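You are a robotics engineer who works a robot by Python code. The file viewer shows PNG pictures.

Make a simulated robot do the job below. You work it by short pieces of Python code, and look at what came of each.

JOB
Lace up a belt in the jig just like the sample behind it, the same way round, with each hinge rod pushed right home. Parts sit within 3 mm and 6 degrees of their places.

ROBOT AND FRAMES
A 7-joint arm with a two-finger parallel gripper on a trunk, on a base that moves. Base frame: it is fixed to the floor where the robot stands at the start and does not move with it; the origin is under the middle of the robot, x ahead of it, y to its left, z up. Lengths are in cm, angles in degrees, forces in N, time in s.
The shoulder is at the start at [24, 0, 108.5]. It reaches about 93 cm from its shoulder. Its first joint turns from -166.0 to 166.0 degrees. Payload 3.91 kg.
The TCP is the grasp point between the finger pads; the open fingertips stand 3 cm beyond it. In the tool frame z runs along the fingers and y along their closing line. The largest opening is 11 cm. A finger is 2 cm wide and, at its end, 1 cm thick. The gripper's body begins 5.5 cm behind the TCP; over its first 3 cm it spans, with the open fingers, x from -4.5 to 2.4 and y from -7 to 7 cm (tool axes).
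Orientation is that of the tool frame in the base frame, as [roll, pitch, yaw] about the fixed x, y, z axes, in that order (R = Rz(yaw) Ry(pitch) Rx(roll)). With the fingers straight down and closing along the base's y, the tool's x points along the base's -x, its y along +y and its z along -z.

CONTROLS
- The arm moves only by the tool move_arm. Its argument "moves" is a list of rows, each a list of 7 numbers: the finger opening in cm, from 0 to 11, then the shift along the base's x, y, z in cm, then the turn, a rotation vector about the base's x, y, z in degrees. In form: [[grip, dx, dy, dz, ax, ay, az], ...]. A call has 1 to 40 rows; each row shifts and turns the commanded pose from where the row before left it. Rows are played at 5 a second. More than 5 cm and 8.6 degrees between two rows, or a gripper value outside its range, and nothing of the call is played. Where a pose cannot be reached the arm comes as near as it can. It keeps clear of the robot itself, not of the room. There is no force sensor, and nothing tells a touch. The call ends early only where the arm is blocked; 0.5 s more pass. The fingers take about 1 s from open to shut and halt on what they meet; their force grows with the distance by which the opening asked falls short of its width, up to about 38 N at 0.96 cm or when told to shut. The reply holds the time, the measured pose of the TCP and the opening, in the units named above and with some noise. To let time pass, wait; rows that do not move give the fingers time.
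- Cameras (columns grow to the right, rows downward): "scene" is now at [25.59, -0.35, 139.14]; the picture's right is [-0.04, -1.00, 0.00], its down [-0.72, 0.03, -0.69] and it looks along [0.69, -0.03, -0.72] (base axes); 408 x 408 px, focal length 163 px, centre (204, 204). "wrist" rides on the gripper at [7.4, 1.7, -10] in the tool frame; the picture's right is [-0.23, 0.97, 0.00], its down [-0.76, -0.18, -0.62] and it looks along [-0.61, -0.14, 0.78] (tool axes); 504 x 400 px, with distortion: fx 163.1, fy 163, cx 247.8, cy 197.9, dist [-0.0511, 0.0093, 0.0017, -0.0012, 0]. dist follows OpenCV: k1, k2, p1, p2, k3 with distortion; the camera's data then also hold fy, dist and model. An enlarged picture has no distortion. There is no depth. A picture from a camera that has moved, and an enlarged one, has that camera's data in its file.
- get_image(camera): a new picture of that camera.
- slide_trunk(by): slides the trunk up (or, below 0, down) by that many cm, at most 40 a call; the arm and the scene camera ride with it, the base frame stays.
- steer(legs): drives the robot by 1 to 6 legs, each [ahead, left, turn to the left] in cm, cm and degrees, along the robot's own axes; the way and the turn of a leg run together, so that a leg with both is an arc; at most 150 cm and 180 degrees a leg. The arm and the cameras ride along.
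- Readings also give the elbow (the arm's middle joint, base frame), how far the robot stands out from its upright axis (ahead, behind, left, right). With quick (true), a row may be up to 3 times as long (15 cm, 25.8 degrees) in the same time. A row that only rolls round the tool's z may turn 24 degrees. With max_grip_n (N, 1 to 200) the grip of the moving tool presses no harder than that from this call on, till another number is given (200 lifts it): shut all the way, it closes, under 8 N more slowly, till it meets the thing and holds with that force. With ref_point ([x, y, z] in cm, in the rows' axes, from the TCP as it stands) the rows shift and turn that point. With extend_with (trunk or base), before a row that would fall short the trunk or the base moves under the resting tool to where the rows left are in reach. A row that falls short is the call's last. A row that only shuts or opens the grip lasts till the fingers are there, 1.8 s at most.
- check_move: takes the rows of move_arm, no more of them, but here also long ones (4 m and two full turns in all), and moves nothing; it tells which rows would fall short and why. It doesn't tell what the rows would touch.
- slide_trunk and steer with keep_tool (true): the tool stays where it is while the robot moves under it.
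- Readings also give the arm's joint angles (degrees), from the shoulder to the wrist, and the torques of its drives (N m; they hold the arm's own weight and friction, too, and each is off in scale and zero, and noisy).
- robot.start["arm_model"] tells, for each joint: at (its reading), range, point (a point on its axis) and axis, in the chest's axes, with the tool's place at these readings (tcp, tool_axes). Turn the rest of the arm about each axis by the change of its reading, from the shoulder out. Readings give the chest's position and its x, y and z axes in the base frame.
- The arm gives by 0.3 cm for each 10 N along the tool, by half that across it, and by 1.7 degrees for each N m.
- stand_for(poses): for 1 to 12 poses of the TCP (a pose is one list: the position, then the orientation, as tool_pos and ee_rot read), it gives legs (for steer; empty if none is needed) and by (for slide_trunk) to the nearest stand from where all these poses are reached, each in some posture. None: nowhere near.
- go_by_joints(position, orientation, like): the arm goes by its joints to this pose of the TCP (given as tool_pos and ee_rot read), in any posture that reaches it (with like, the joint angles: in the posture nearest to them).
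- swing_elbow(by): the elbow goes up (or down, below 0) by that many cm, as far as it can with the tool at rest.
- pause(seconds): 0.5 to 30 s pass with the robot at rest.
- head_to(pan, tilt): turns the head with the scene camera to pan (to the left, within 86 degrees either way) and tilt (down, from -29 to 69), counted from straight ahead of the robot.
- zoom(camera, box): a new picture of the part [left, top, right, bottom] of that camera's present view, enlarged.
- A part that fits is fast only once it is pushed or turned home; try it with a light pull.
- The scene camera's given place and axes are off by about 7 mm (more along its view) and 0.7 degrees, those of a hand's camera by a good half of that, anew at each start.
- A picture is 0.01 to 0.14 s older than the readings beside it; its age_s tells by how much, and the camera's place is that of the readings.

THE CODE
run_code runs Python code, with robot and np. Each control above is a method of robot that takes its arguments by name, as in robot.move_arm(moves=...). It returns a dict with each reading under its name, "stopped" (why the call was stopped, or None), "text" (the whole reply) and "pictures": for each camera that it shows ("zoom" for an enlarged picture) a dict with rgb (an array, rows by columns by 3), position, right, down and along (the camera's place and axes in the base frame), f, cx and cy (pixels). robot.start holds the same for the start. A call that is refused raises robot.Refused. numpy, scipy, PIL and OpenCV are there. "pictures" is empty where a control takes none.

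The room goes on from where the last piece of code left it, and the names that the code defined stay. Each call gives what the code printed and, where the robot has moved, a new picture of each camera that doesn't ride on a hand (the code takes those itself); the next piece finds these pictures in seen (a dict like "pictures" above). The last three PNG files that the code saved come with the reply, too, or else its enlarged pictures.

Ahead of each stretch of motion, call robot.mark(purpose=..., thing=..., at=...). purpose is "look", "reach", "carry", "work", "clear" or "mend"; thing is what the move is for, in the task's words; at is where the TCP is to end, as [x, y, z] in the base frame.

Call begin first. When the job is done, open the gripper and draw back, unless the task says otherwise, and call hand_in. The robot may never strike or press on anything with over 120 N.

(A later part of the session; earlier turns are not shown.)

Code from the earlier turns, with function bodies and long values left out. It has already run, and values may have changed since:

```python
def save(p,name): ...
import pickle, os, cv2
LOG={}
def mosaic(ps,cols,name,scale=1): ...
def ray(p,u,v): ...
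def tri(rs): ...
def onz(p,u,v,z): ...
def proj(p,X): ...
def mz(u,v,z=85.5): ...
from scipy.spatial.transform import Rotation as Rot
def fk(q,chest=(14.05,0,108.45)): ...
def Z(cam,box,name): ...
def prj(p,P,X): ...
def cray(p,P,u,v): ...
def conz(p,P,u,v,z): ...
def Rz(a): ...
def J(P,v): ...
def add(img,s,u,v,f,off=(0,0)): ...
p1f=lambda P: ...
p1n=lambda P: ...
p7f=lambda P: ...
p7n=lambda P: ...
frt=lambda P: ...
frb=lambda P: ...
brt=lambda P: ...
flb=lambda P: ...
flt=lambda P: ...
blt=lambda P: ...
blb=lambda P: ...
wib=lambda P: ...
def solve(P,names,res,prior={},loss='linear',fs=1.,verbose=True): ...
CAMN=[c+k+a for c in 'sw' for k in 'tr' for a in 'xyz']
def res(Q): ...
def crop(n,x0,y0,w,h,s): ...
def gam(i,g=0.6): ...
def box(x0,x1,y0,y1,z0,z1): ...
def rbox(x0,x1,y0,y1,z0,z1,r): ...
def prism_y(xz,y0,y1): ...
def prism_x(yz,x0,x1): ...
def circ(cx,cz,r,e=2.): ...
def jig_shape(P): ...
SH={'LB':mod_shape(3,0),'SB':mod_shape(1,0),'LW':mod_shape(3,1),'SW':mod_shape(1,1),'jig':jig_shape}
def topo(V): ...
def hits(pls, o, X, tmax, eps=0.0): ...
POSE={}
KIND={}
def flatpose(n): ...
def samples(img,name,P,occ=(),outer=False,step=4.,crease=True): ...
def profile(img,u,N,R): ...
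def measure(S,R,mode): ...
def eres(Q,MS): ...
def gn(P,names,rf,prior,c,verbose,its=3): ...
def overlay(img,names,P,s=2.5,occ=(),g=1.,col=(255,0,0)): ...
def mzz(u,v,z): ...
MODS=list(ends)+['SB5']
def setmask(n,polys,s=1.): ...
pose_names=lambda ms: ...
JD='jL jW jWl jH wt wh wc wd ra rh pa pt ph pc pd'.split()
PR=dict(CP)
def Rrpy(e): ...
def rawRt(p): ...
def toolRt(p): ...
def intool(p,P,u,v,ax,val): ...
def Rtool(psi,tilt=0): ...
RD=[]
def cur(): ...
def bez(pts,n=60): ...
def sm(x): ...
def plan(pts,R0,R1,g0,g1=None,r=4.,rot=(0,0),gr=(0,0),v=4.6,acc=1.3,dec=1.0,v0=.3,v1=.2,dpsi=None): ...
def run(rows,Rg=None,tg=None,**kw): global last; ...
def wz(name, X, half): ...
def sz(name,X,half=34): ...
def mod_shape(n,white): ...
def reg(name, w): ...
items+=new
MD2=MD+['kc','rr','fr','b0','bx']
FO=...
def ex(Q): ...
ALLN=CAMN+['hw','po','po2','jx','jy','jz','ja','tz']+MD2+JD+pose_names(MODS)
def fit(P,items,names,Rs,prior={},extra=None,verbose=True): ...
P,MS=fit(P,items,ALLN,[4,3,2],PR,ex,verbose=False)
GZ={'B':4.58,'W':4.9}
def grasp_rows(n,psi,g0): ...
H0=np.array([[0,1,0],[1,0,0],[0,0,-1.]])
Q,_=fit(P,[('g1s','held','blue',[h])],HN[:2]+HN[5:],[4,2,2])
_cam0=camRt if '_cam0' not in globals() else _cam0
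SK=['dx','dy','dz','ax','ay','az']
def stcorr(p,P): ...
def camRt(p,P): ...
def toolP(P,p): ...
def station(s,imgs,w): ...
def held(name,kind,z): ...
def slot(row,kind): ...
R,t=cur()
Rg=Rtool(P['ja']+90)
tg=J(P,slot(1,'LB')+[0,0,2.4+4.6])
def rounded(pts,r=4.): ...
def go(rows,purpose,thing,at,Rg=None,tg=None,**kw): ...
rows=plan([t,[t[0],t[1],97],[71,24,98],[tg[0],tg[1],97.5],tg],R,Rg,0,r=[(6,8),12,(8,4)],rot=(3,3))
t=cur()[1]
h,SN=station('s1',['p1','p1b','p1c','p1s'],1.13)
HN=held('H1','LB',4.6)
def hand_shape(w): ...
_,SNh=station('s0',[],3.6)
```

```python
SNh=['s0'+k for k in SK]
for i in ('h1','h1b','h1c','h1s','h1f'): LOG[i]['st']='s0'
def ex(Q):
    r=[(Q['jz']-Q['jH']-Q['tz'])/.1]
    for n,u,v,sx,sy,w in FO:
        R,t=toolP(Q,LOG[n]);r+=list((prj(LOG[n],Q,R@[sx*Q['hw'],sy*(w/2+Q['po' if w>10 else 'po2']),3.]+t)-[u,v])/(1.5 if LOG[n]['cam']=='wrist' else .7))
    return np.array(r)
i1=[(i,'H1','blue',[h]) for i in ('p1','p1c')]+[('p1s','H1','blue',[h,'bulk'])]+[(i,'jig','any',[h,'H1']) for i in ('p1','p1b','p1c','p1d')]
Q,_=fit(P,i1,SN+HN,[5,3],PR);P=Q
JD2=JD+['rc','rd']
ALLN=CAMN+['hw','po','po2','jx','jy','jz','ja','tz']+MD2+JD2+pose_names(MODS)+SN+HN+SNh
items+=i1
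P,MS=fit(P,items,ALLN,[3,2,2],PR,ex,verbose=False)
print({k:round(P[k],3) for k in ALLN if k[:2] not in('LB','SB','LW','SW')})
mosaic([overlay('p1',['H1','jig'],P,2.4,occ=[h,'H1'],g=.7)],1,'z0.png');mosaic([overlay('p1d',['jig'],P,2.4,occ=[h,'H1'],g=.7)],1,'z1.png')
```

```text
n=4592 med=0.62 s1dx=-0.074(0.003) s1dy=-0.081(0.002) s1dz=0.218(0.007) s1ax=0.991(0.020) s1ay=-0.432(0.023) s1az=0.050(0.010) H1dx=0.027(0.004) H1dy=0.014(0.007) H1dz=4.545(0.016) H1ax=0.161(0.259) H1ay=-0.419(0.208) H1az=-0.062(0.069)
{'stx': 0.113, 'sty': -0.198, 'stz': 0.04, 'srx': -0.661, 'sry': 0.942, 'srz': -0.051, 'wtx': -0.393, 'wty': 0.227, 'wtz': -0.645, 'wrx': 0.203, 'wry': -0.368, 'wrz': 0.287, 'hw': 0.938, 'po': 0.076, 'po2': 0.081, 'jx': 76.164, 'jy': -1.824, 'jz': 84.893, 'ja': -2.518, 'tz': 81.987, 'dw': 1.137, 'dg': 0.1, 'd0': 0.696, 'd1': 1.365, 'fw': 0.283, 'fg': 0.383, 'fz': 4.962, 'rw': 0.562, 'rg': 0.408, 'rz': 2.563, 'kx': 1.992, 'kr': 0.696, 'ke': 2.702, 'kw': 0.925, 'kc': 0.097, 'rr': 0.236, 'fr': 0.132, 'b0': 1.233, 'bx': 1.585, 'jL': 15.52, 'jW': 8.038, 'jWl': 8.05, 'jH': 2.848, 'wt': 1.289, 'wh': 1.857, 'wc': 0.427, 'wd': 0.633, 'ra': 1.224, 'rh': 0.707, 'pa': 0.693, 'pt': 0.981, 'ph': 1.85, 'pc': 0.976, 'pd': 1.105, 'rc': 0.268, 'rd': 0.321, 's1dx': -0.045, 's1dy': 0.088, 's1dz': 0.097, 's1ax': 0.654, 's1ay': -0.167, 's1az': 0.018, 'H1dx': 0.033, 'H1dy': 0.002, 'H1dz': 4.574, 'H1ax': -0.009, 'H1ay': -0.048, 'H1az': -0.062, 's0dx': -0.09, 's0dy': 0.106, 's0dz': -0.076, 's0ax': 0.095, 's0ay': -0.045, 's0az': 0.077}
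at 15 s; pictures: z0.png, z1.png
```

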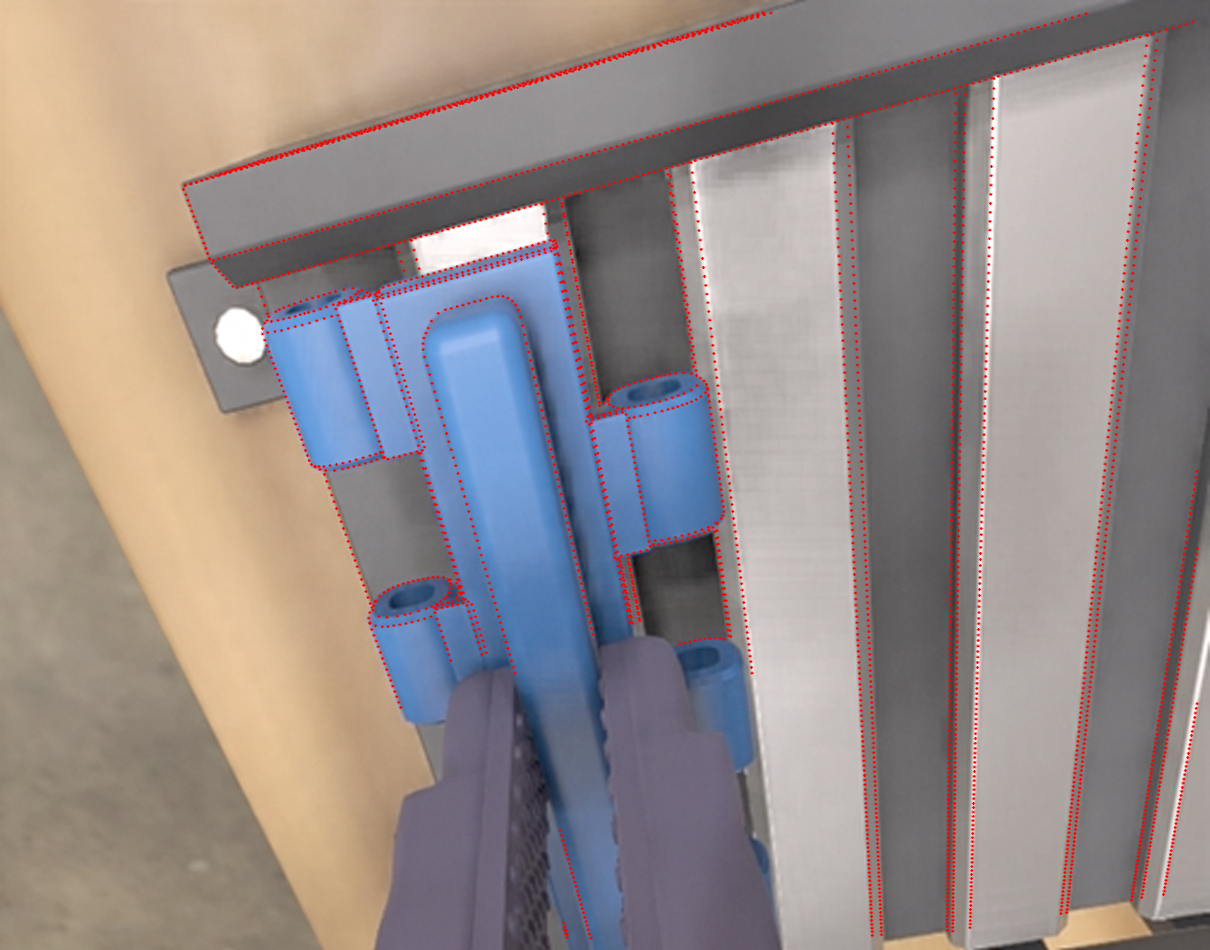

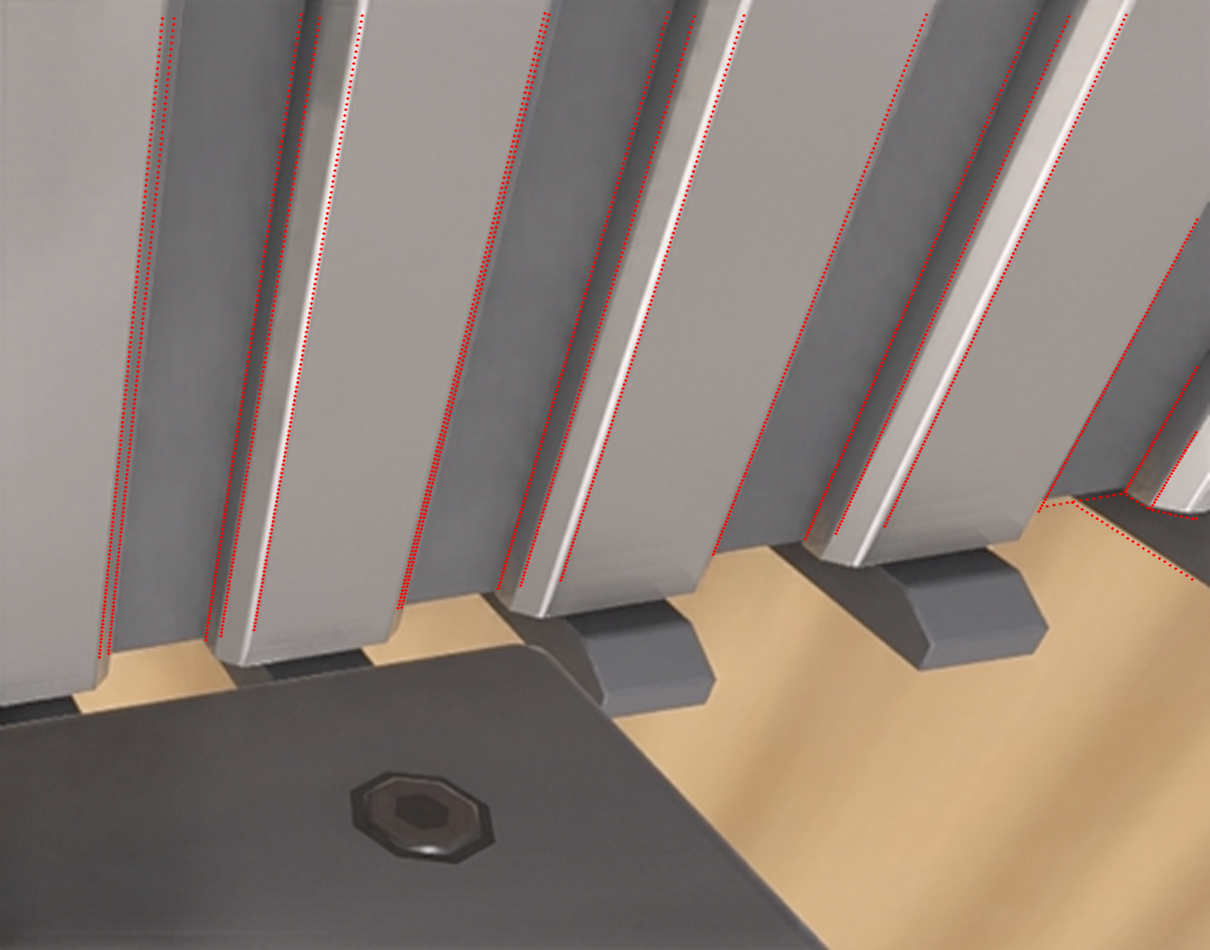

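```python
print(intool(LOG['p1d'],P,535/2.4,647/2.4,2,-5.5),intool(LOG['p1d'],P,10/2.4,728/2.4,2,-5.5),intool(LOG['p1d'],P,828/2.4,945/2.4,0,2.4))
for tp,e,(Rc,tc) in RD[-1:]:
    a,b,_=fk(last['joint angles'],last['chest position']);R,t=cur();print(a-t,Rot.from_matrix(b@R.T).as_rotvec(degrees=True),last['chest axes'])
def hand_shape(w):
    def f(P):
        out=[box(-4.7,HB[0],-HB[1],HB[1],-8,-5.48),box(-4.7,2.45,-7.3,7.3,-12,-7.5)]
        for s in (-1,1):
            out.append(box(-1.05,1.1,s*(w/2-.06),s*(w/2+1.15),0,3.06));out.append(box(-1.2,1.35,s*(w/2-.06),s*(w/2+1.9),-6,1.5))
        return out
    return f
c=intool(LOG['p1d'],P,535/2.4,647/2.4,2,-5.5);HB=[c[0]+.06,c[1]+.1]
for k in list(SH):
    if k.startswith('hand'): SH[k]=hand_shape(float(k[4:]))
P.update(pc=.52,pd=.75);PR.update(pc=(.52,.02),pd=(.75,.05))
P,MS=fit(P,items,ALLN,[3,2,2],PR,ex,verbose=False)
print({k:round(P[k],3) for k in ALLN if k[:2] not in('LB','SB','LW','SW')})
def injig(P,name,img):
    R,t=POSE[name](P,LOG[img]);Rj,tj=POSE['jig'](P,None);return (t-tj)@Rj,Rot.from_matrix(Rj.T@R).as_rotvec(degrees=True)
print(injig(P,'H1','p1'))
mosaic([overlay('p1d',['jig'],P,2.4,occ=[h,'H1'],g=.7)],1,'z1.png');mosaic([overlay('p1s',['H1','jig'],P,2.4,occ=[h,'H1','bulk'])],1,'z2.png')
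```

```text
[ 2.03936593  5.57920896 -5.5       ] [ 2.07188758  3.31578385 -5.5       ] [ 2.4         5.32050052 -7.41796785]
[-0.05502203  0.09077822  0.04380022] [ 0.06654942  0.09336479 -0.17320303] [[1.0, 0.0013, 0.0], [-0.0013, 1.0, 0.0], [0.0, 0.0, 1.0]]
{'stx': 0.108, 'sty': -0.238, 'stz': 0.016, 'srx': -0.65, 'sry': 0.951, 'srz': -0.055, 'wtx': -0.396, 'wty': 0.207, 'wtz': -0.659, 'wrx': 0.128, 'wry': -0.364, 'wrz': 0.288, 'hw': 0.94, 'po': 0.079, 'po2': 0.083, 'jx': 76.154, 'jy': -1.839, 'jz': 84.969, 'ja': -2.533, 'tz': 82.032, 'dw': 1.136, 'dg': 0.1, 'd0': 0.695, 'd1': 1.365, 'fw': 0.284, 'fg': 0.383, 'fz': 4.961, 'rw': 0.562, 'rg': 0.407, 'rz': 2.563, 'kx': 1.992, 'kr': 0.695, 'ke': 2.709, 'kw': 0.924, 'kc': 0.095, 'rr': 0.236, 'fr': 0.137, 'b0': 1.243, 'bx': 1.585, 'jL': 15.495, 'jW': 8.013, 'jWl': 8.05, 'jH': 2.887, 'wt': 1.279, 'wh': 1.799, 'wc': 0.433, 'wd': 0.63, 'ra': 1.214, 'rh': 0.721, 'pa': 0.683, 'pt': 0.991, 'ph': 1.811, 'pc': 0.534, 'pd': 0.849, 'rc': 0.257, 'rd': 0.356, 's1dx': -0.025, 's1dy': 0.125, 's1dz': 0.156, 's1ax': 0.129, 's1ay': -0.004, 's1az': -0.056, 'H1dx': 0.039, 'H1dy': 0.001, 'H1dz': 4.567, 'H1ax': -0.017, 'H1ay': 0.005, 'H1az': -0.039, 's0dx': -0.059, 's0dy': 0.101, 's0dz': -0.042, 's0ax': 0.093, 's0ay': -0.009, 's0az': 0.084}
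(array([-12.00472386,   1.93604992,   2.43278235]), array([-0.05693818, -0.08311452,  0.35861451]))
at 15 s; pictures: z1.png, z2.png
```

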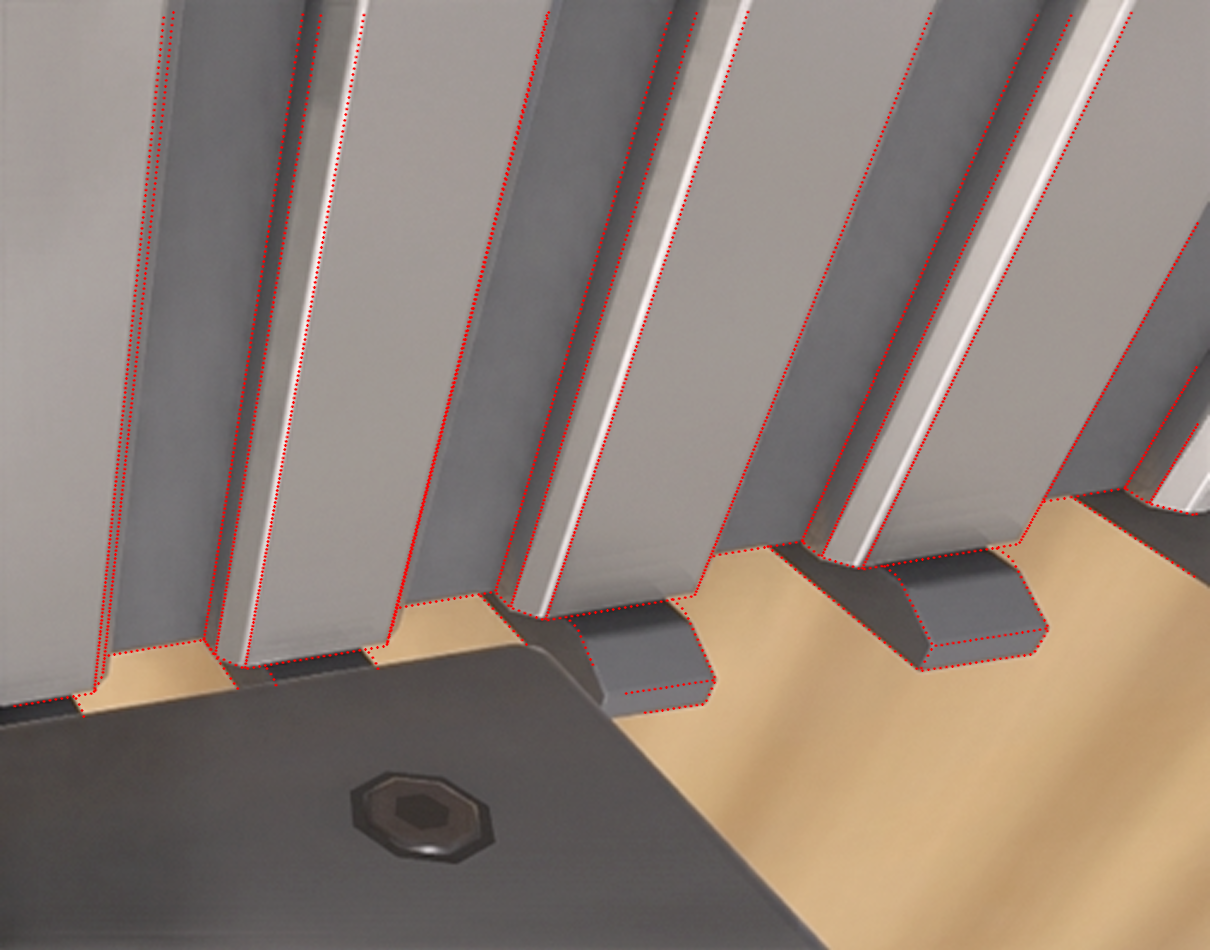

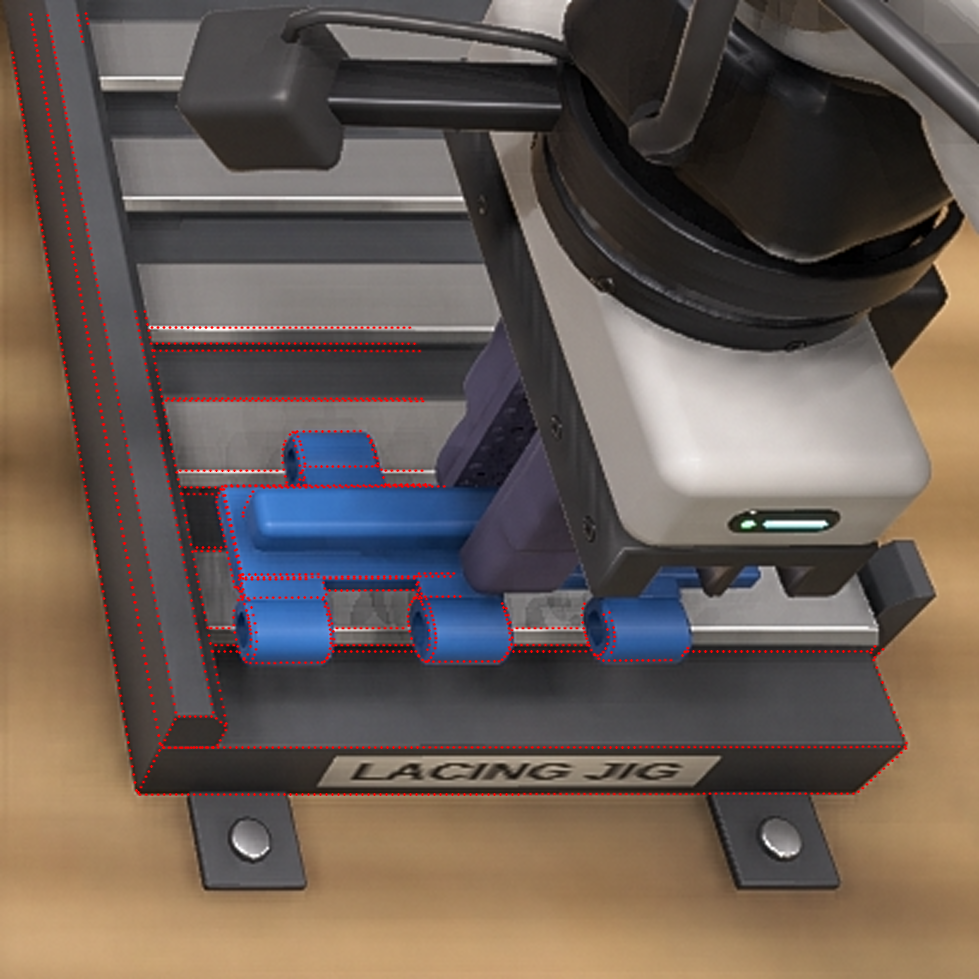

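```python
YC=0.02
def corr_target(P,name,img,X,az=0.):
    # tool pose (given frame) that brings the held thing to X in the jig, square to it
    Rm,tm=POSE[name](P,LOG[img]);Rt,tt=toolP(P,LOG[img]);Rj,tj=POSE['jig'](P,None)
    dR=Rj@Rz(az)@Rm.T;tn=J(P,X)+dR@(tt-tm);R,t=LOG[img]['tool']
    return dR@R,t+(tn-tt)
def hover_pics(s,X,w,long=True):
    t=cur()[1];X=np.array(X,float);sg=1 if X[0]<=0 else -1
    wz(s+'a',J(P,X+[sg*1.,2.,1]),9);wz(s+'b',J(P,[X[0]+sg*8,X[1]-2,1]),10);wz(s+'c',J(P,X+[0,3.5 if long else .3,1.5]),4.5);sz(s+'s',J(P,X+[0,0,1]))
    return station(s,[s+k for k in 'abcs'],w)
X=slot(1,'LB')+[0,YC,0]
Rg,tg=corr_target(P,'H1','p1',X+[0,0,1.2]);R,t=cur()
rows=plan([t,tg+[0,0,.6],tg],R,Rg,0,r=.5,v=.6,acc=.3,dec=.15,v0=.2,v1=.1)
go(rows,'carry','long blue module to row 1',tg-[0,0,1.2],Rg,tg)
h,SN=hover_pics('s2',X,1.13)
i2=[(i,'H1','blue',[h]) for i in ('s2a','s2c')]+[(i,'jig','any',[h,'H1']) for i in ('s2a','s2b','s2c')]
for k in SK: P['s2'+k]=P['s1'+k]
P,_=fit(P,i2,SN+HN,[4,3,2],PR);print(injig(P,'H1','s2a'))
mosaic([overlay('s2a',['H1','jig'],P,2.4,occ=[h,'H1'],g=.7)],1,'z0.png')
```

```text
4 rows; stopped: None | tcp [64.27  0.56 90.74] read [64.29, 0.67, 90.6] [179.9, 0.2, 87.3] grip 1.13 q [109.6, 88.5, -84.6, 134.3, -87.5, 95.0, -62.5] elbow [30.29, -11.02, 107.95] tq [-0.42, 10.92, 6.79, 0.64, -0.13, -0.02, -0.14]
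   err [-0.006  0.012  0.161] [-0.12 -0.05 -0.23]
n=3960 med=0.25 s2dx=0.026(0.003) s2dy=0.154(0.002) s2dz=-0.010(0.005) s2ax=0.096(0.029) s2ay=0.179(0.025) s2az=0.006(0.011) H1dx=0.037(0.004) H1dy=-0.006(0.006) H1dz=4.564(0.015) H1ax=0.079(0.227) H1ay=-0.016(0.188) H1az=0.028(0.063)
(array([-11.97421113,   2.04790188,   1.19808163]), array([-0.17828488,  0.22729496, -0.2370137 ]))
at 16 s; pictures: scene, z0.png
```

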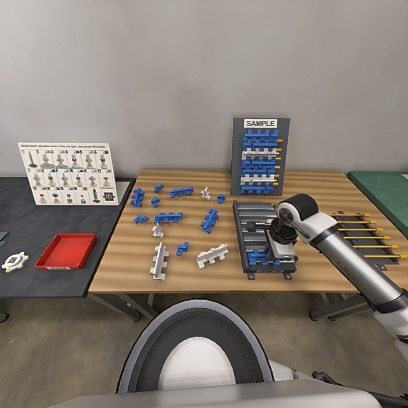

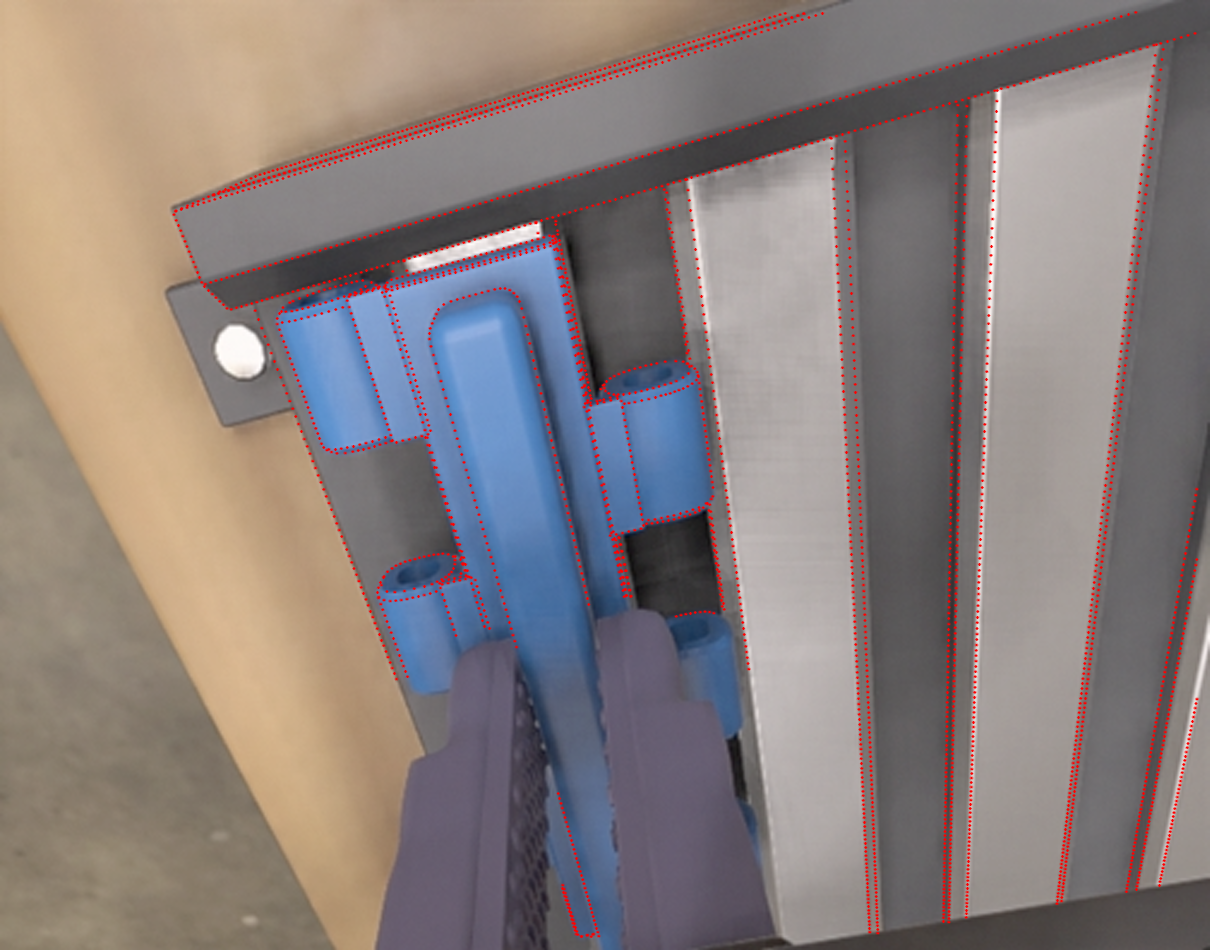

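```python
def setdown(name,img,X,what,gopen=2.3,az=0.):
    Rg,tg=corr_target(P,name,img,X+[0,0,-.03],az);R,t=cur();hgt=t[2]-tg[2]
    rows=plan([t,tg+[0,0,hgt-min(.45,hgt*.3)],tg],R,Rg,0,r=.25,rot=(0,hgt*.6),v=.6,acc=.25,dec=.12,v0=.2,v1=.12)
    go(rows+[[0,0,0,0,0,0,0],[gopen,0,0,0,0,0,0]],'carry',what,tg,Rg,tg)
def placed(name,kind,X):
    KIND[name]=kind
    def f(P,p):
        Rj,tj=POSE['jig'](P,p);return Rj@Rot.from_rotvec(np.radians([P[name+k] for k in SK[3:]])).as_matrix(),tj+Rj@[P[name+k] for k in SK[:3]]
    POSE[name]=f
    for k,v,s in zip(SK,list(X)+[0,0,0],(.15,.15,.15,1,1,1)): P[name+k]=float(v);PR[name+k]=(float(v),s)
    return [name+k for k in SK]
setdown('H1','s2a',X,'long blue module to row 1')
h,SN=hover_pics('s3',X,last['gripper_width']);MN=placed('r1L','LB',X);PLACED=['r1L']
i2=[(i,'r1L','blue',[h,'jig']) for i in ('s3a','s3c')]+[(i,'jig','any',[h,'r1L']) for i in ('s3a','s3b','s3c')]
P,_=fit(P,i2,SN+MN,[5,3,2],PR)
mosaic([overlay('s3a',['r1L','jig'],P,2.4,occ=[h,'r1L','jig'],g=.7)],1,'z0.png');mosaic([LOG['s3s']],1,'z1.png',2)
```

```text
7 rows; stopped: None | tcp [64.29  0.68 89.36] read [64.14, 0.78, 89.42] [180.0, 0.0, 87.4] grip 2.32 q [109.9, 87.6, -86.4, 134.4, -89.2, 94.1, -62.9] elbow [29.96, -10.92, 107.11] tq [-0.17, 10.94, 6.89, 0.64, -0.05, -0.02, -0.1]
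   err [ 0.064  0.166 -0.151] [ 0.11  0.14 -0.15]
n=3669 med=0.34 s3dx=-0.067(0.002) s3dy=0.002(0.002) s3dz=0.172(0.005) s3ax=0.036(0.030) s3ay=0.123(0.025) s3az=0.043(0.012) r1Ldx=-12.048(0.007) r1Ldy=2.008(0.006) r1Ldz=0.072(0.017) r1Lax=0.083(0.201) r1Lay=0.427(0.259) r1Laz=-0.051(0.069)
at 18 s; pictures: scene, z0.png, z1.png
```

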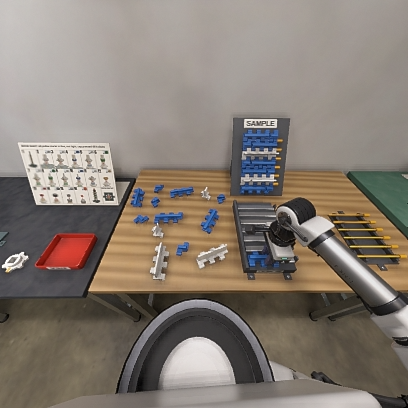

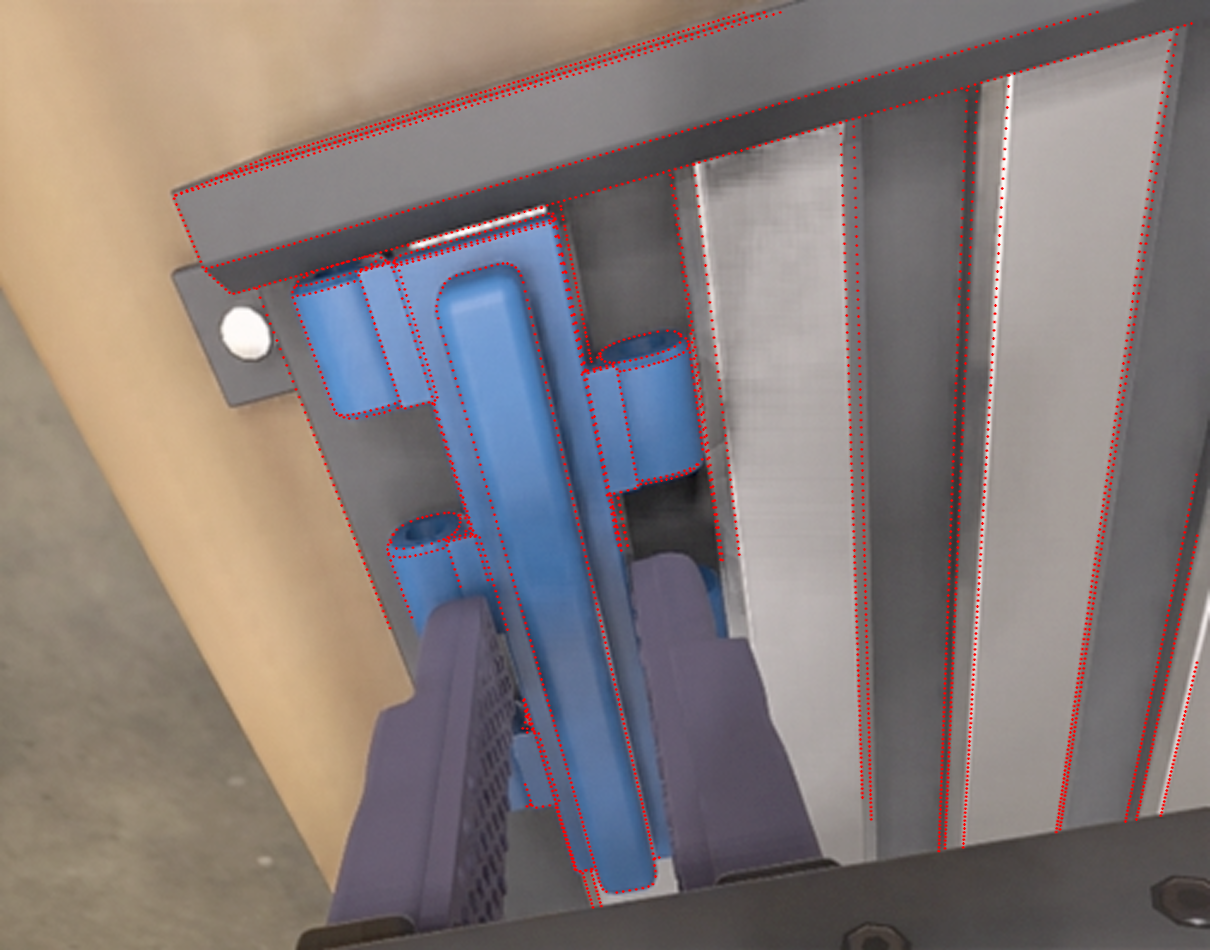

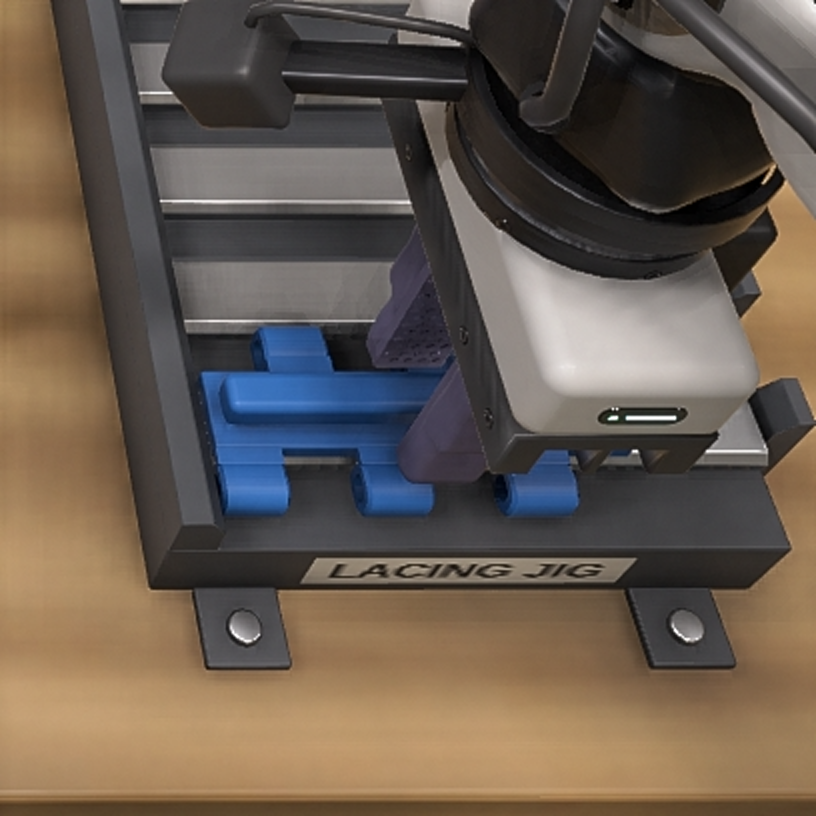

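```python
LOOSE=[m for m in MODS if m!='LB5']
sz('C0',[96,47,83]);sz('C1',[96,22,83]);sz('C2',[73,40,83]);sz('C3',[74,20,83])
ic=[(i,n,'blue' if n[1]=='B' else 'white',[m for m in LOOSE if m!=n and np.hypot(P[m+'x']-P[n+'x'],P[m+'y']-P[n+'y'])<16]) for i in ('C0','C1','C2','C3') for n in LOOSE]
P0=dict(P)
Q,_=fit(P,ic,pose_names(LOOSE),[3,2,2],verbose=False)
for n in LOOSE: print(n,[round(Q[n+k],2) for k in 'xya'],[round(Q[n+k]-P[n+k],2) for k in 'xya'])
items+=ic
P,_=fit(P,[i for i in items if i[1] in LOOSE and LOG[i[0]]['cam']=='scene'],pose_names(LOOSE),[2,2],verbose=False)
mosaic([overlay(i,LOOSE,P,1.7) for i in ('C0','C1','C2','C3')],2,'z0.png')
```

```text
LB1 [98.97, 52.27, -87.45] [-0.01, -0.01, 0.04]
SB1 [105.35, 42.9, -5.64] [-0.01, -0.0, 0.17]
LB2 [102.28, 30.9, 10.58] [-0.01, -0.03, -0.08]
SB2 [95.74, 43.2, 35.3] [-0.01, -0.01, -0.01]
SB3 [85.36, 47.67, -45.3] [-0.01, -0.01, -0.06]
LB3 [85.96, 36.02, -0.07] [-0.01, 0.01, -0.01]
LB4 [83.64, 18.05, 61.61] [-0.0, -0.0, 0.01]
SB4 [70.84, 29.34, -8.93] [-0.01, -0.02, 0.12]
SW1 [99.46, 19.03, 66.69] [-0.02, -0.01, 0.03]
SW2 [78.54, 39.65, 76.28] [-0.01, -0.01, -0.04]
LW1 [65.95, 37.14, 86.68] [-0.0, -0.0, 0.01]
LW2 [67.5, 18.46, 20.34] [-0.01, -0.01, -0.0]
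SB5 [96.85, 11.62, 11.98] [-0.01, -0.0, -0.23]
at 18 s; pictures: z0.png
```

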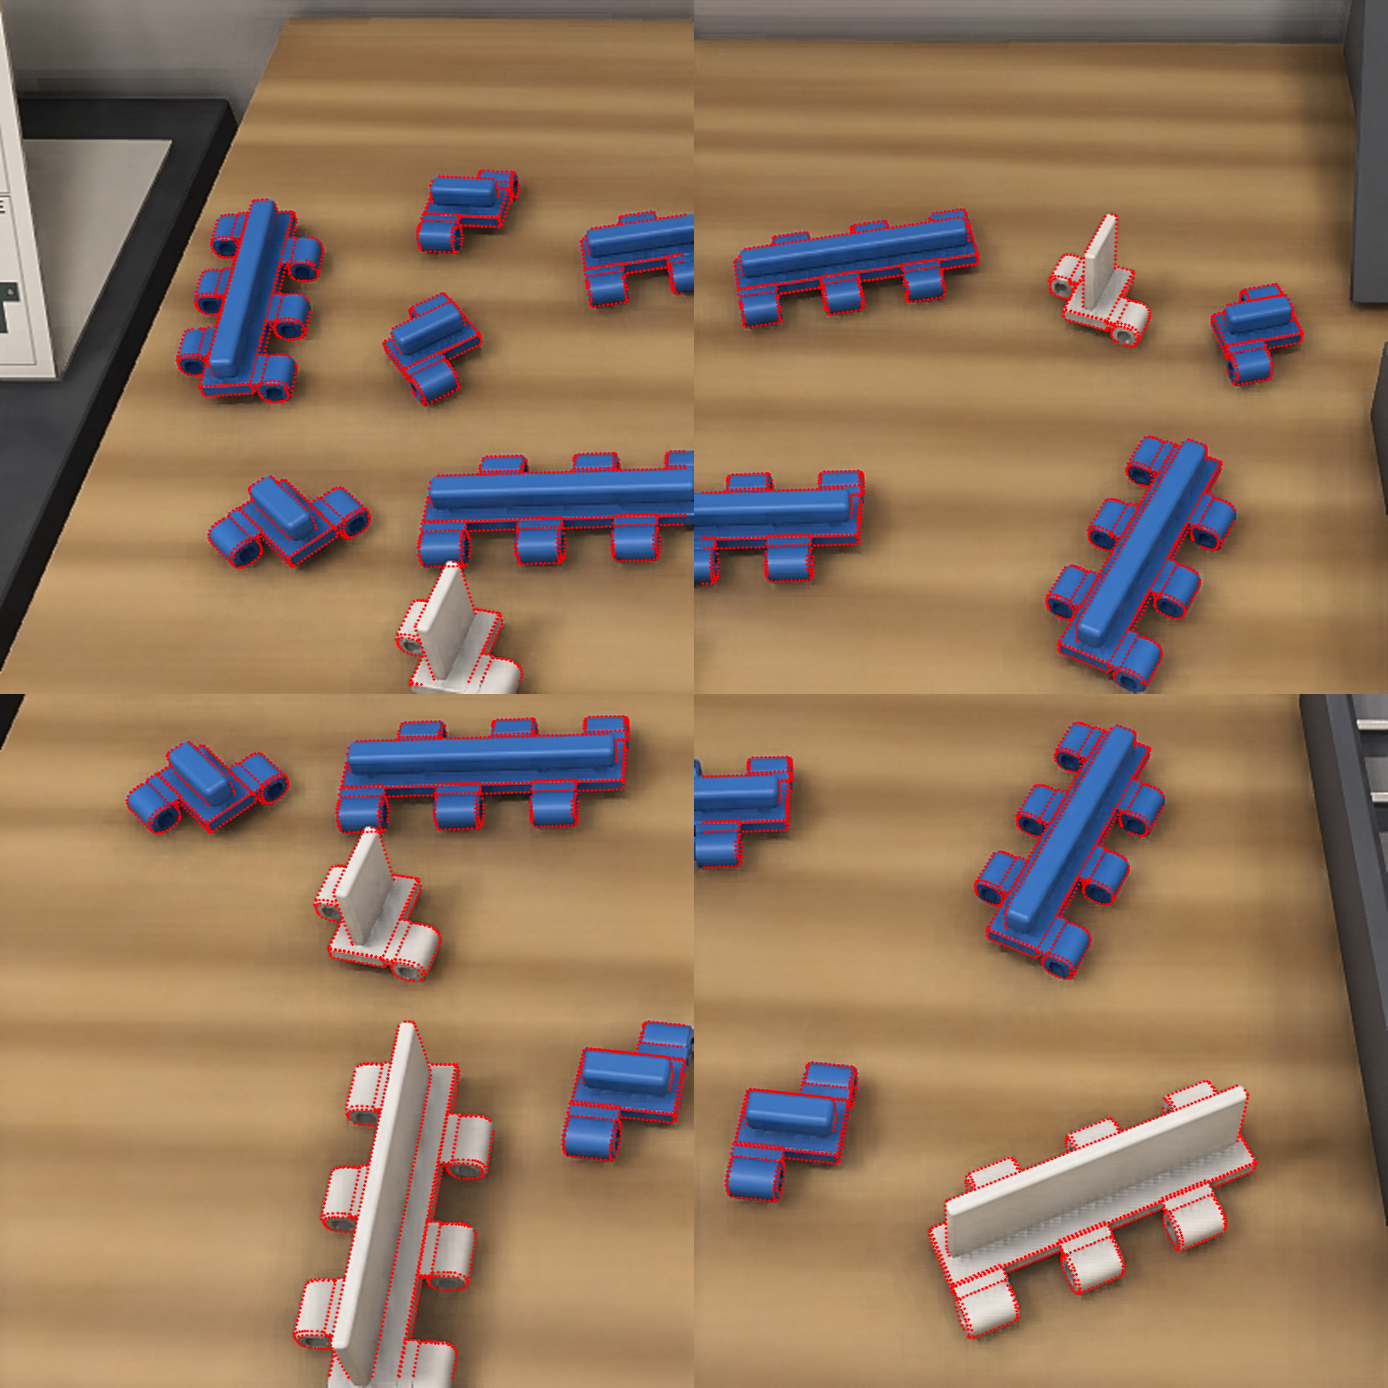

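```python
TP=toolP(P,LOG['s3a'])
def station(s,imgs,w):
    for i in imgs: h=reg(i,w);LOG[i]['st']=s;LOG[i]['rs']=max(1,LOG[i]['f']/400) if LOG[i]['cam']=='wrist' else 1
    R,t=LOG[imgs[0]]['tool'];d=np.r_[.7*(TP[1]-t),.4*Rot.from_matrix(TP[0]@R.T).as_rotvec(degrees=True)]
    if np.abs(d[:3]).max()>.3: print('!! reckoned and read pose differ',d.round(2));d*=0
    for k,v in zip(SK,d): P[s+k]=float(v);PR[s+k]=(float(v),.06 if k[0]=='d' else .1)
    return h,[s+k for k in SK]
def move(pts,Rg,g0,g1,purpose,thing,tail=[],at=None,grip_n=None,**kw):
    global TP
    rows=plan([TP[1]]+list(pts),TP[0],Rg,g0,g1,**kw)+tail;tg=np.array(pts[-1],float)
    go(rows,purpose,thing,tg if at is None else at,Rg,tg,**({'max_grip_n':grip_n} if grip_n else {}))
    TP=(Rg,tg)
    if last['stopped']: TP=cur();raise RuntimeError(last['stopped'])
NAMES={'LB':'long blue module','SB':'short blue module','LW':'long white module','SW':'short white module'}
def psi_of(R): return np.degrees(np.arctan2(R[1,0],R[0,0]))
def fetch(n,row,via=[],zc=96.,psi=None):
    global P,TP,HN,GI
    psi=(P[n+'a']+90) if psi is None else psi;t=TP[1];tg=np.array([P[n+'x'],P[n+'y'],P['tz']+GZ[n[1]]])
    move([[t[0],t[1],max(zc,t[2]+6.5)]]+list(via)+[[tg[0],tg[1],94.5],tg],Rtool(psi),last['gripper_width'],2.8 if n[1]=='B' else 2.3,'reach',f'{NAMES[n[:2]]} for row {row}',
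         r=[(3.5,8)]+[10]*len(via)+[(10,4)],rot=(4,5),gr=(5,5),dec=.6,v1=.1)
    s='f'+n;c=np.array([P[n+'x'],P[n+'y'],P['tz']+1]);xt=TP[0][:,0]
    wz(s+'a',c+xt*(2 if n[0]=='L' else 0),7 if n[0]=='L' else 5);wz(s+'b',c,16)
    h,SN=station(s,[s+'a',s+'b'],last['gripper_width'])
    near=[m for m in LOOSE if np.hypot(P[m+'x']-c[0],P[m+'y']-c[1])<20]
    it=[(s+'a',n,'blue' if n[1]=='B' else 'white',[h])]+[(s+'b',m,'blue' if m[1]=='B' else 'white',[h]+near) for m in near]
    P,_=fit(P,it,SN,[6,4,2,2],PR);TP=toolP(P,LOG[s+'a'])
    off=(c-[0,0,1]-TP[1])@TP[0];print('module in tool',off.round(2),'yaw off',round((psi_of(TP[0])-psi+180)%360-180,2))
    mosaic([overlay(s+'a',[n],P,1.6,occ=[h])],1,'z0.png')
    return off
def carry(n,row,off,via=[],zc=98.):
    global P,TP,X,HN,HNAME,HIMG,h
    s='c'+n;HNAME='H'+n;X=slot(row,n[:2])+[0,YC,0];t=TP[1]
    robot.mark(purpose='reach',thing=f'{NAMES[n[:2]]} for row {row}',at=[float(a) for a in t])
    run([[0,0,0,0,0,0,0]],max_grip_n=25)
    w=last['gripper_width'];assert (0.95<w<1.3) if n[1]=='B' else (.35<w<.7),w
    wz(s+'g',t-[0,0,3.5]+TP[0][:,0]*(2 if n[0]=='L' else 0),7 if n[0]=='L' else 4.5);h,_=station(s+'g',[s+'g'],w)
    HN=held(HNAME,n[:2],off[2]);P[HNAME+'dx']=off[0];PR[HNAME+'dx']=(off[0],.1);PR[HNAME+'dz']=(off[2],.03)
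    P,_=fit(P,[(s+'g',HNAME,'blue' if n[1]=='B' else 'white',[h])],HN,[5,3,2],PR)
    for k,sd in zip(HN,(.02,.02,.02,.3,.3,.2)): PR[k]=(P[k],sd)
    LOOSE.remove(n)
    Rg=Rtool(P['ja']+90);tg=J(P,X+[0,0,1.85])-Rg@[P[k] for k in HN[:3]]
    move([[t[0],t[1],zc-1.5]]+list(via)+[[tg[0],tg[1],zc],tg],Rg,0,0,'carry',f'{NAMES[n[:2]]} to row {row}',at=tg-[0,0,1.85],
         r=[(5,8)]+[10]*len(via)+[(8,2.6)],rot=(4,6),dec=.5,v1=.1)
    return look_held(s,n,row)
def refs(row): return [m for m in PLACED if abs(int(m[1])-row)<=2]
def look_held(s,n,row):
    global P,TP,HIMG,h
    h,SN=hover_pics(s,X,last['gripper_width'],n[0]=='L');HIMG=s+'a';rf=refs(row);oc=[h,HNAME]+rf
    it=[(s+i,HNAME,m,[h]) for i in 'ac' for m in (('blue',) if n[1]=='B' else ('any',))]+[(s+i,'jig','any',oc) for i in 'abc']+[(s+i,m,'blue' if KIND[m][1]=='B' else 'any',oc+['jig']) for i in 'abc' for m in rf]
    P,MS=fit(P,it,SN+HN,[5,3,2,2],PR);TP=toolP(P,LOG[HIMG]);a,b=injig(P,HNAME,HIMG);print('held - place',(a-X).round(3),b.round(2))
    im=overlay(s+'a',['jig']+rf,P,2.2,occ=oc+['jig'],g=.7);S=samples(s+'a',HNAME,P,[h],step=2.5)
    for u in S['u']: cv2.circle(im,(int(round((u[0]*2.2-.5)*4)),int(round((u[1]*2.2-.5)*4))),3,(0,255,0),-1,cv2.LINE_AA,2)
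    mosaic([im],1,'z1.png');return a-X,b
def put(n,row,dX=(0,0,0)):
    global P,TP
    Rm,tm=POSE[HNAME](P,LOG[HIMG]);Rt,tt=TP;dR=Rz(P['ja'])@Rm.T;tg=J(P,X+dX+np.array([0,0,.02]))+dR@(tt-tm);hgt=tt[2]-tg[2]
    go_=2.3 if n[1]=='B' else 1.7
    move([tg+[0,0,hgt-.35],tg],dR@Rt,0,0,'carry',f'{NAMES[n[:2]]} to row {row}',tail=[[0,0,0,0,0,0,0],[go_,0,0,0,0,0,0]],r=.25,rot=(0,hgt*.6),v=.6,acc=.25,dec=.12,v0=.15,v1=.12)
    s='d'+n;h,SN=hover_pics(s,X,last['gripper_width'],n[0]=='L');me=f'r{row}{n[0]}';MN=placed(me,n[:2],X+[0,0,.06]);rf=refs(row);oc=[h,me]+rf
    it=[(s+i,'jig','any',oc) for i in 'abc']+[(s+i,m,'blue' if KIND[m][1]=='B' else 'any',oc+['jig']) for i in 'abc' for m in rf+[me]]+[(s+'c',me,'any',oc+['jig'])]
    P,MS=fit(P,it,SN+MN,[4,3,2,2],PR);TP=toolP(P,LOG[s+'a']);PLACED.append(me)
    print('placed - place',(np.array([P[k] for k in MN[:3]])-X).round(3),np.round([P[k] for k in MN[3:]],2))
    mosaic([overlay(s+'a',[me],P,1.7,occ=oc+['jig'],g=.7),cv2.resize(LOG[s+'s']['rgb'],None,fx=1.65,fy=1.65,interpolation=cv2.INTER_CUBIC)],2,'z2.png')
off=fetch('SB4',1,via=[[69,14,96]])
```

```text
14 rows; stopped: None | tcp [70.74 29.26 86.52] read [70.79, 29.34, 86.64] [179.6, -0.1, 81.0] grip 2.81 q [59.4, 96.7, -95.4, 138.4, -90.0, 81.4, -2.2] elbow [60.3, -4.9, 112.58] tq [-0.24, 10.37, 6.54, 0.7, -0.14, -0.05, -0.1]
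   err [-0.099 -0.079 -0.088] [-0.07 -0.49  0.13]
n=542 med=0.24 fSB4dx=0.039(0.005) fSB4dy=-0.011(0.005) fSB4dz=0.062(0.007) fSB4ax=-0.011(0.059) fSB4ay=0.116(0.050) fSB4az=-0.062(0.023)
module in tool [0.1  0.01 4.55] yaw off 0.06
at 21 s; pictures: scene, z0.png
```

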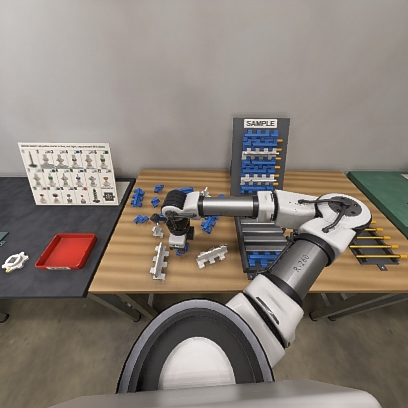

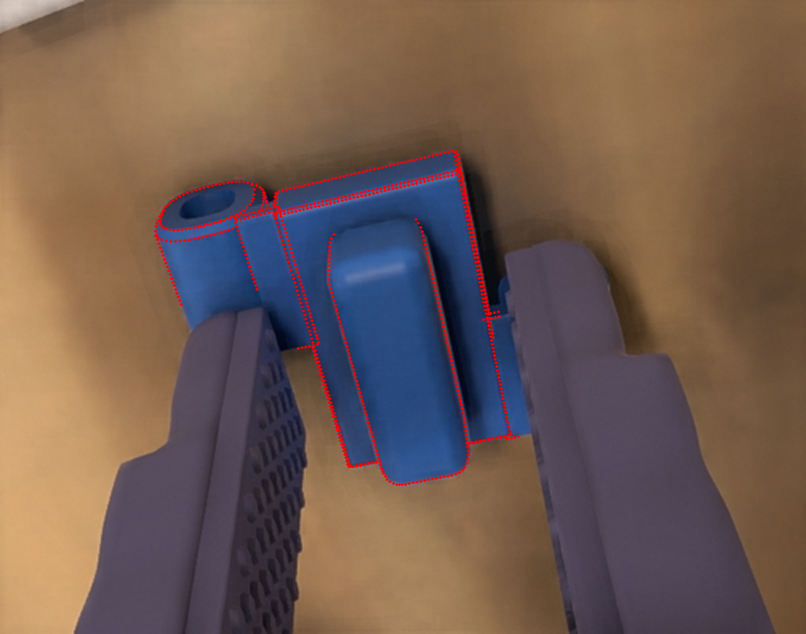

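```python
e=carry('SB4',1,off,via=[[69,14,97]],zc=96.5)
```

```text
1 rows; stopped: None | tcp [70.74 29.26 86.52] read [70.79, 29.35, 86.63] [179.6, -0.1, 81.0] grip 1.11 q [59.4, 96.7, -95.4, 138.4, -90.0, 81.3, -2.2] elbow [60.3, -4.9, 112.58] tq [-0.35, 10.62, 6.45, 0.37, -0.08, 0.01, -0.14]
n=112 med=0.12 HSB4dx=0.111(0.010) HSB4dy=-0.017(0.009) HSB4dz=4.543(0.018) HSB4ax=-0.126(0.424) HSB4ay=0.244(0.320) HSB4az=-0.275(0.186)
17 rows; stopped: None | tcp [63.96 -7.45 91.18] read [64.01, -7.41, 91.17] [-179.8, -0.3, 87.5] grip 1.11 q [113.0, 90.4, -85.3, 123.3, -86.8, 93.9, -76.9] elbow [28.29, -10.47, 109.25] tq [-0.15, 12.35, 7.51, 0.59, -0.03, -0.02, -0.1]
   err [ 0.043 -0.058 -0.178] [ 0.18  0.18 -0.06]
n=3893 med=0.29 cSB4dx=0.086(0.002) cSB4dy=0.114(0.004) cSB4dz=0.111(0.004) cSB4ax=-0.083(0.038) cSB4ay=0.300(0.020) cSB4az=0.019(0.012) HSB4dx=0.112(0.007) HSB4dy=-0.015(0.005) HSB4dz=4.535(0.013) HSB4ax=-0.064(0.233) HSB4ay=0.281(0.224) HSB4az=-0.212(0.116)
held - place [0.091 0.069 1.792] [0.35 0.41 0.17]
at 26 s; pictures: scene, z1.png
```

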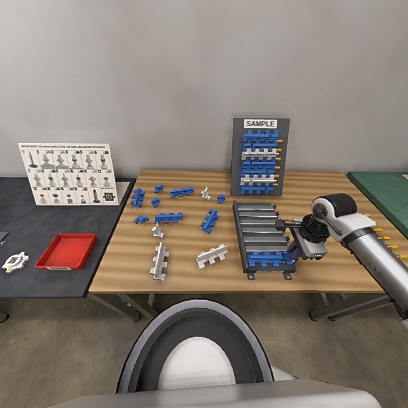

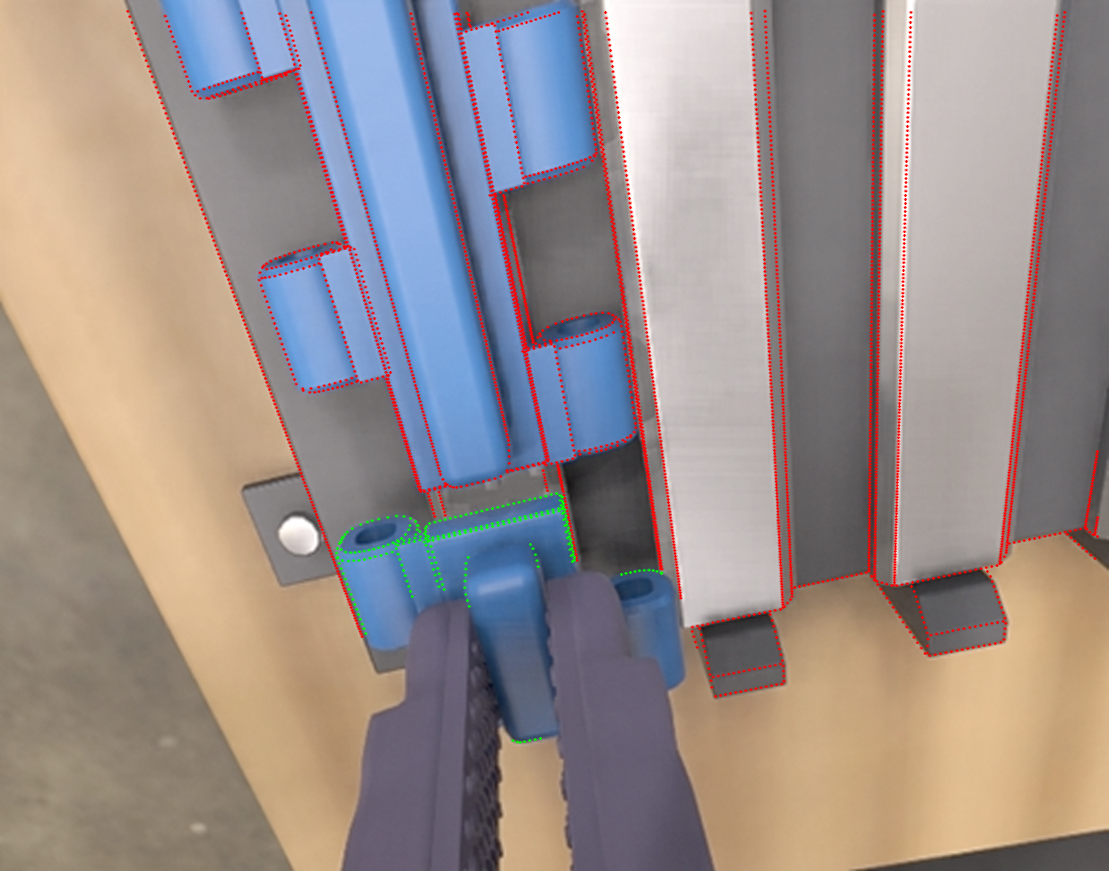

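```python
put('SB4',1)
m='r1S';assert abs(P[m+'dz'])<.2
off=fetch('LW2',2,via=[[68,8,96]])
```

```text
8 rows; stopped: None | tcp [63.73 -7.61 89.52] read [63.79, -7.35, 89.42] [179.7, 0.3, 87.4] grip 2.29 q [113.7, 89.3, -87.4, 124.0, -89.4, 92.3, -77.0] elbow [27.67, -10.39, 108.73] tq [-0.38, 12.13, 7.6, 0.66, -0.01, 0.01, -0.09]
   err [-0.183 -0.236 -0.007] [-0.04 -0.44  0.17]
n=4371 med=0.32 dSB4dx=0.124(0.002) dSB4dy=0.175(0.003) dSB4dz=0.107(0.004) dSB4ax=-0.015(0.036) dSB4ay=0.248(0.019) dSB4az=-0.024(0.012) r1Sdx=-12.015(0.005) r1Sdy=-6.020(0.008) r1Sdz=0.198(0.012) r1Sax=-0.247(0.144) r1Say=-0.055(0.146) r1Saz=0.217(0.081)
placed - place [-0.015 -0.04   0.198] [-0.25 -0.05  0.22]
14 rows; stopped: None | tcp [67.41 18.32 86.84] read [67.48, 18.51, 86.83] [-180.0, 0.0, 110.1] grip 2.29 q [82.7, 93.0, -93.7, 143.8, -91.2, 85.4, -49.2] elbow [46.97, -10.99, 110.15] tq [-0.13, 9.92, 5.96, 0.62, -0.07, -0.06, -0.19]
   err [-0.093 -0.141 -0.093] [-0.06 -0.11 -0.11]
n=435 med=0.14 fLW2dx=0.003(0.005) fLW2dy=0.138(0.008) fLW2dz=0.015(0.013) fLW2ax=0.009(0.088) fLW2ay=-0.002(0.058) fLW2az=0.114(0.031)
module in tool [-0.02  0.08  4.82] yaw off 0.01
at 31 s; pictures: scene, z2.png, z0.png
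```

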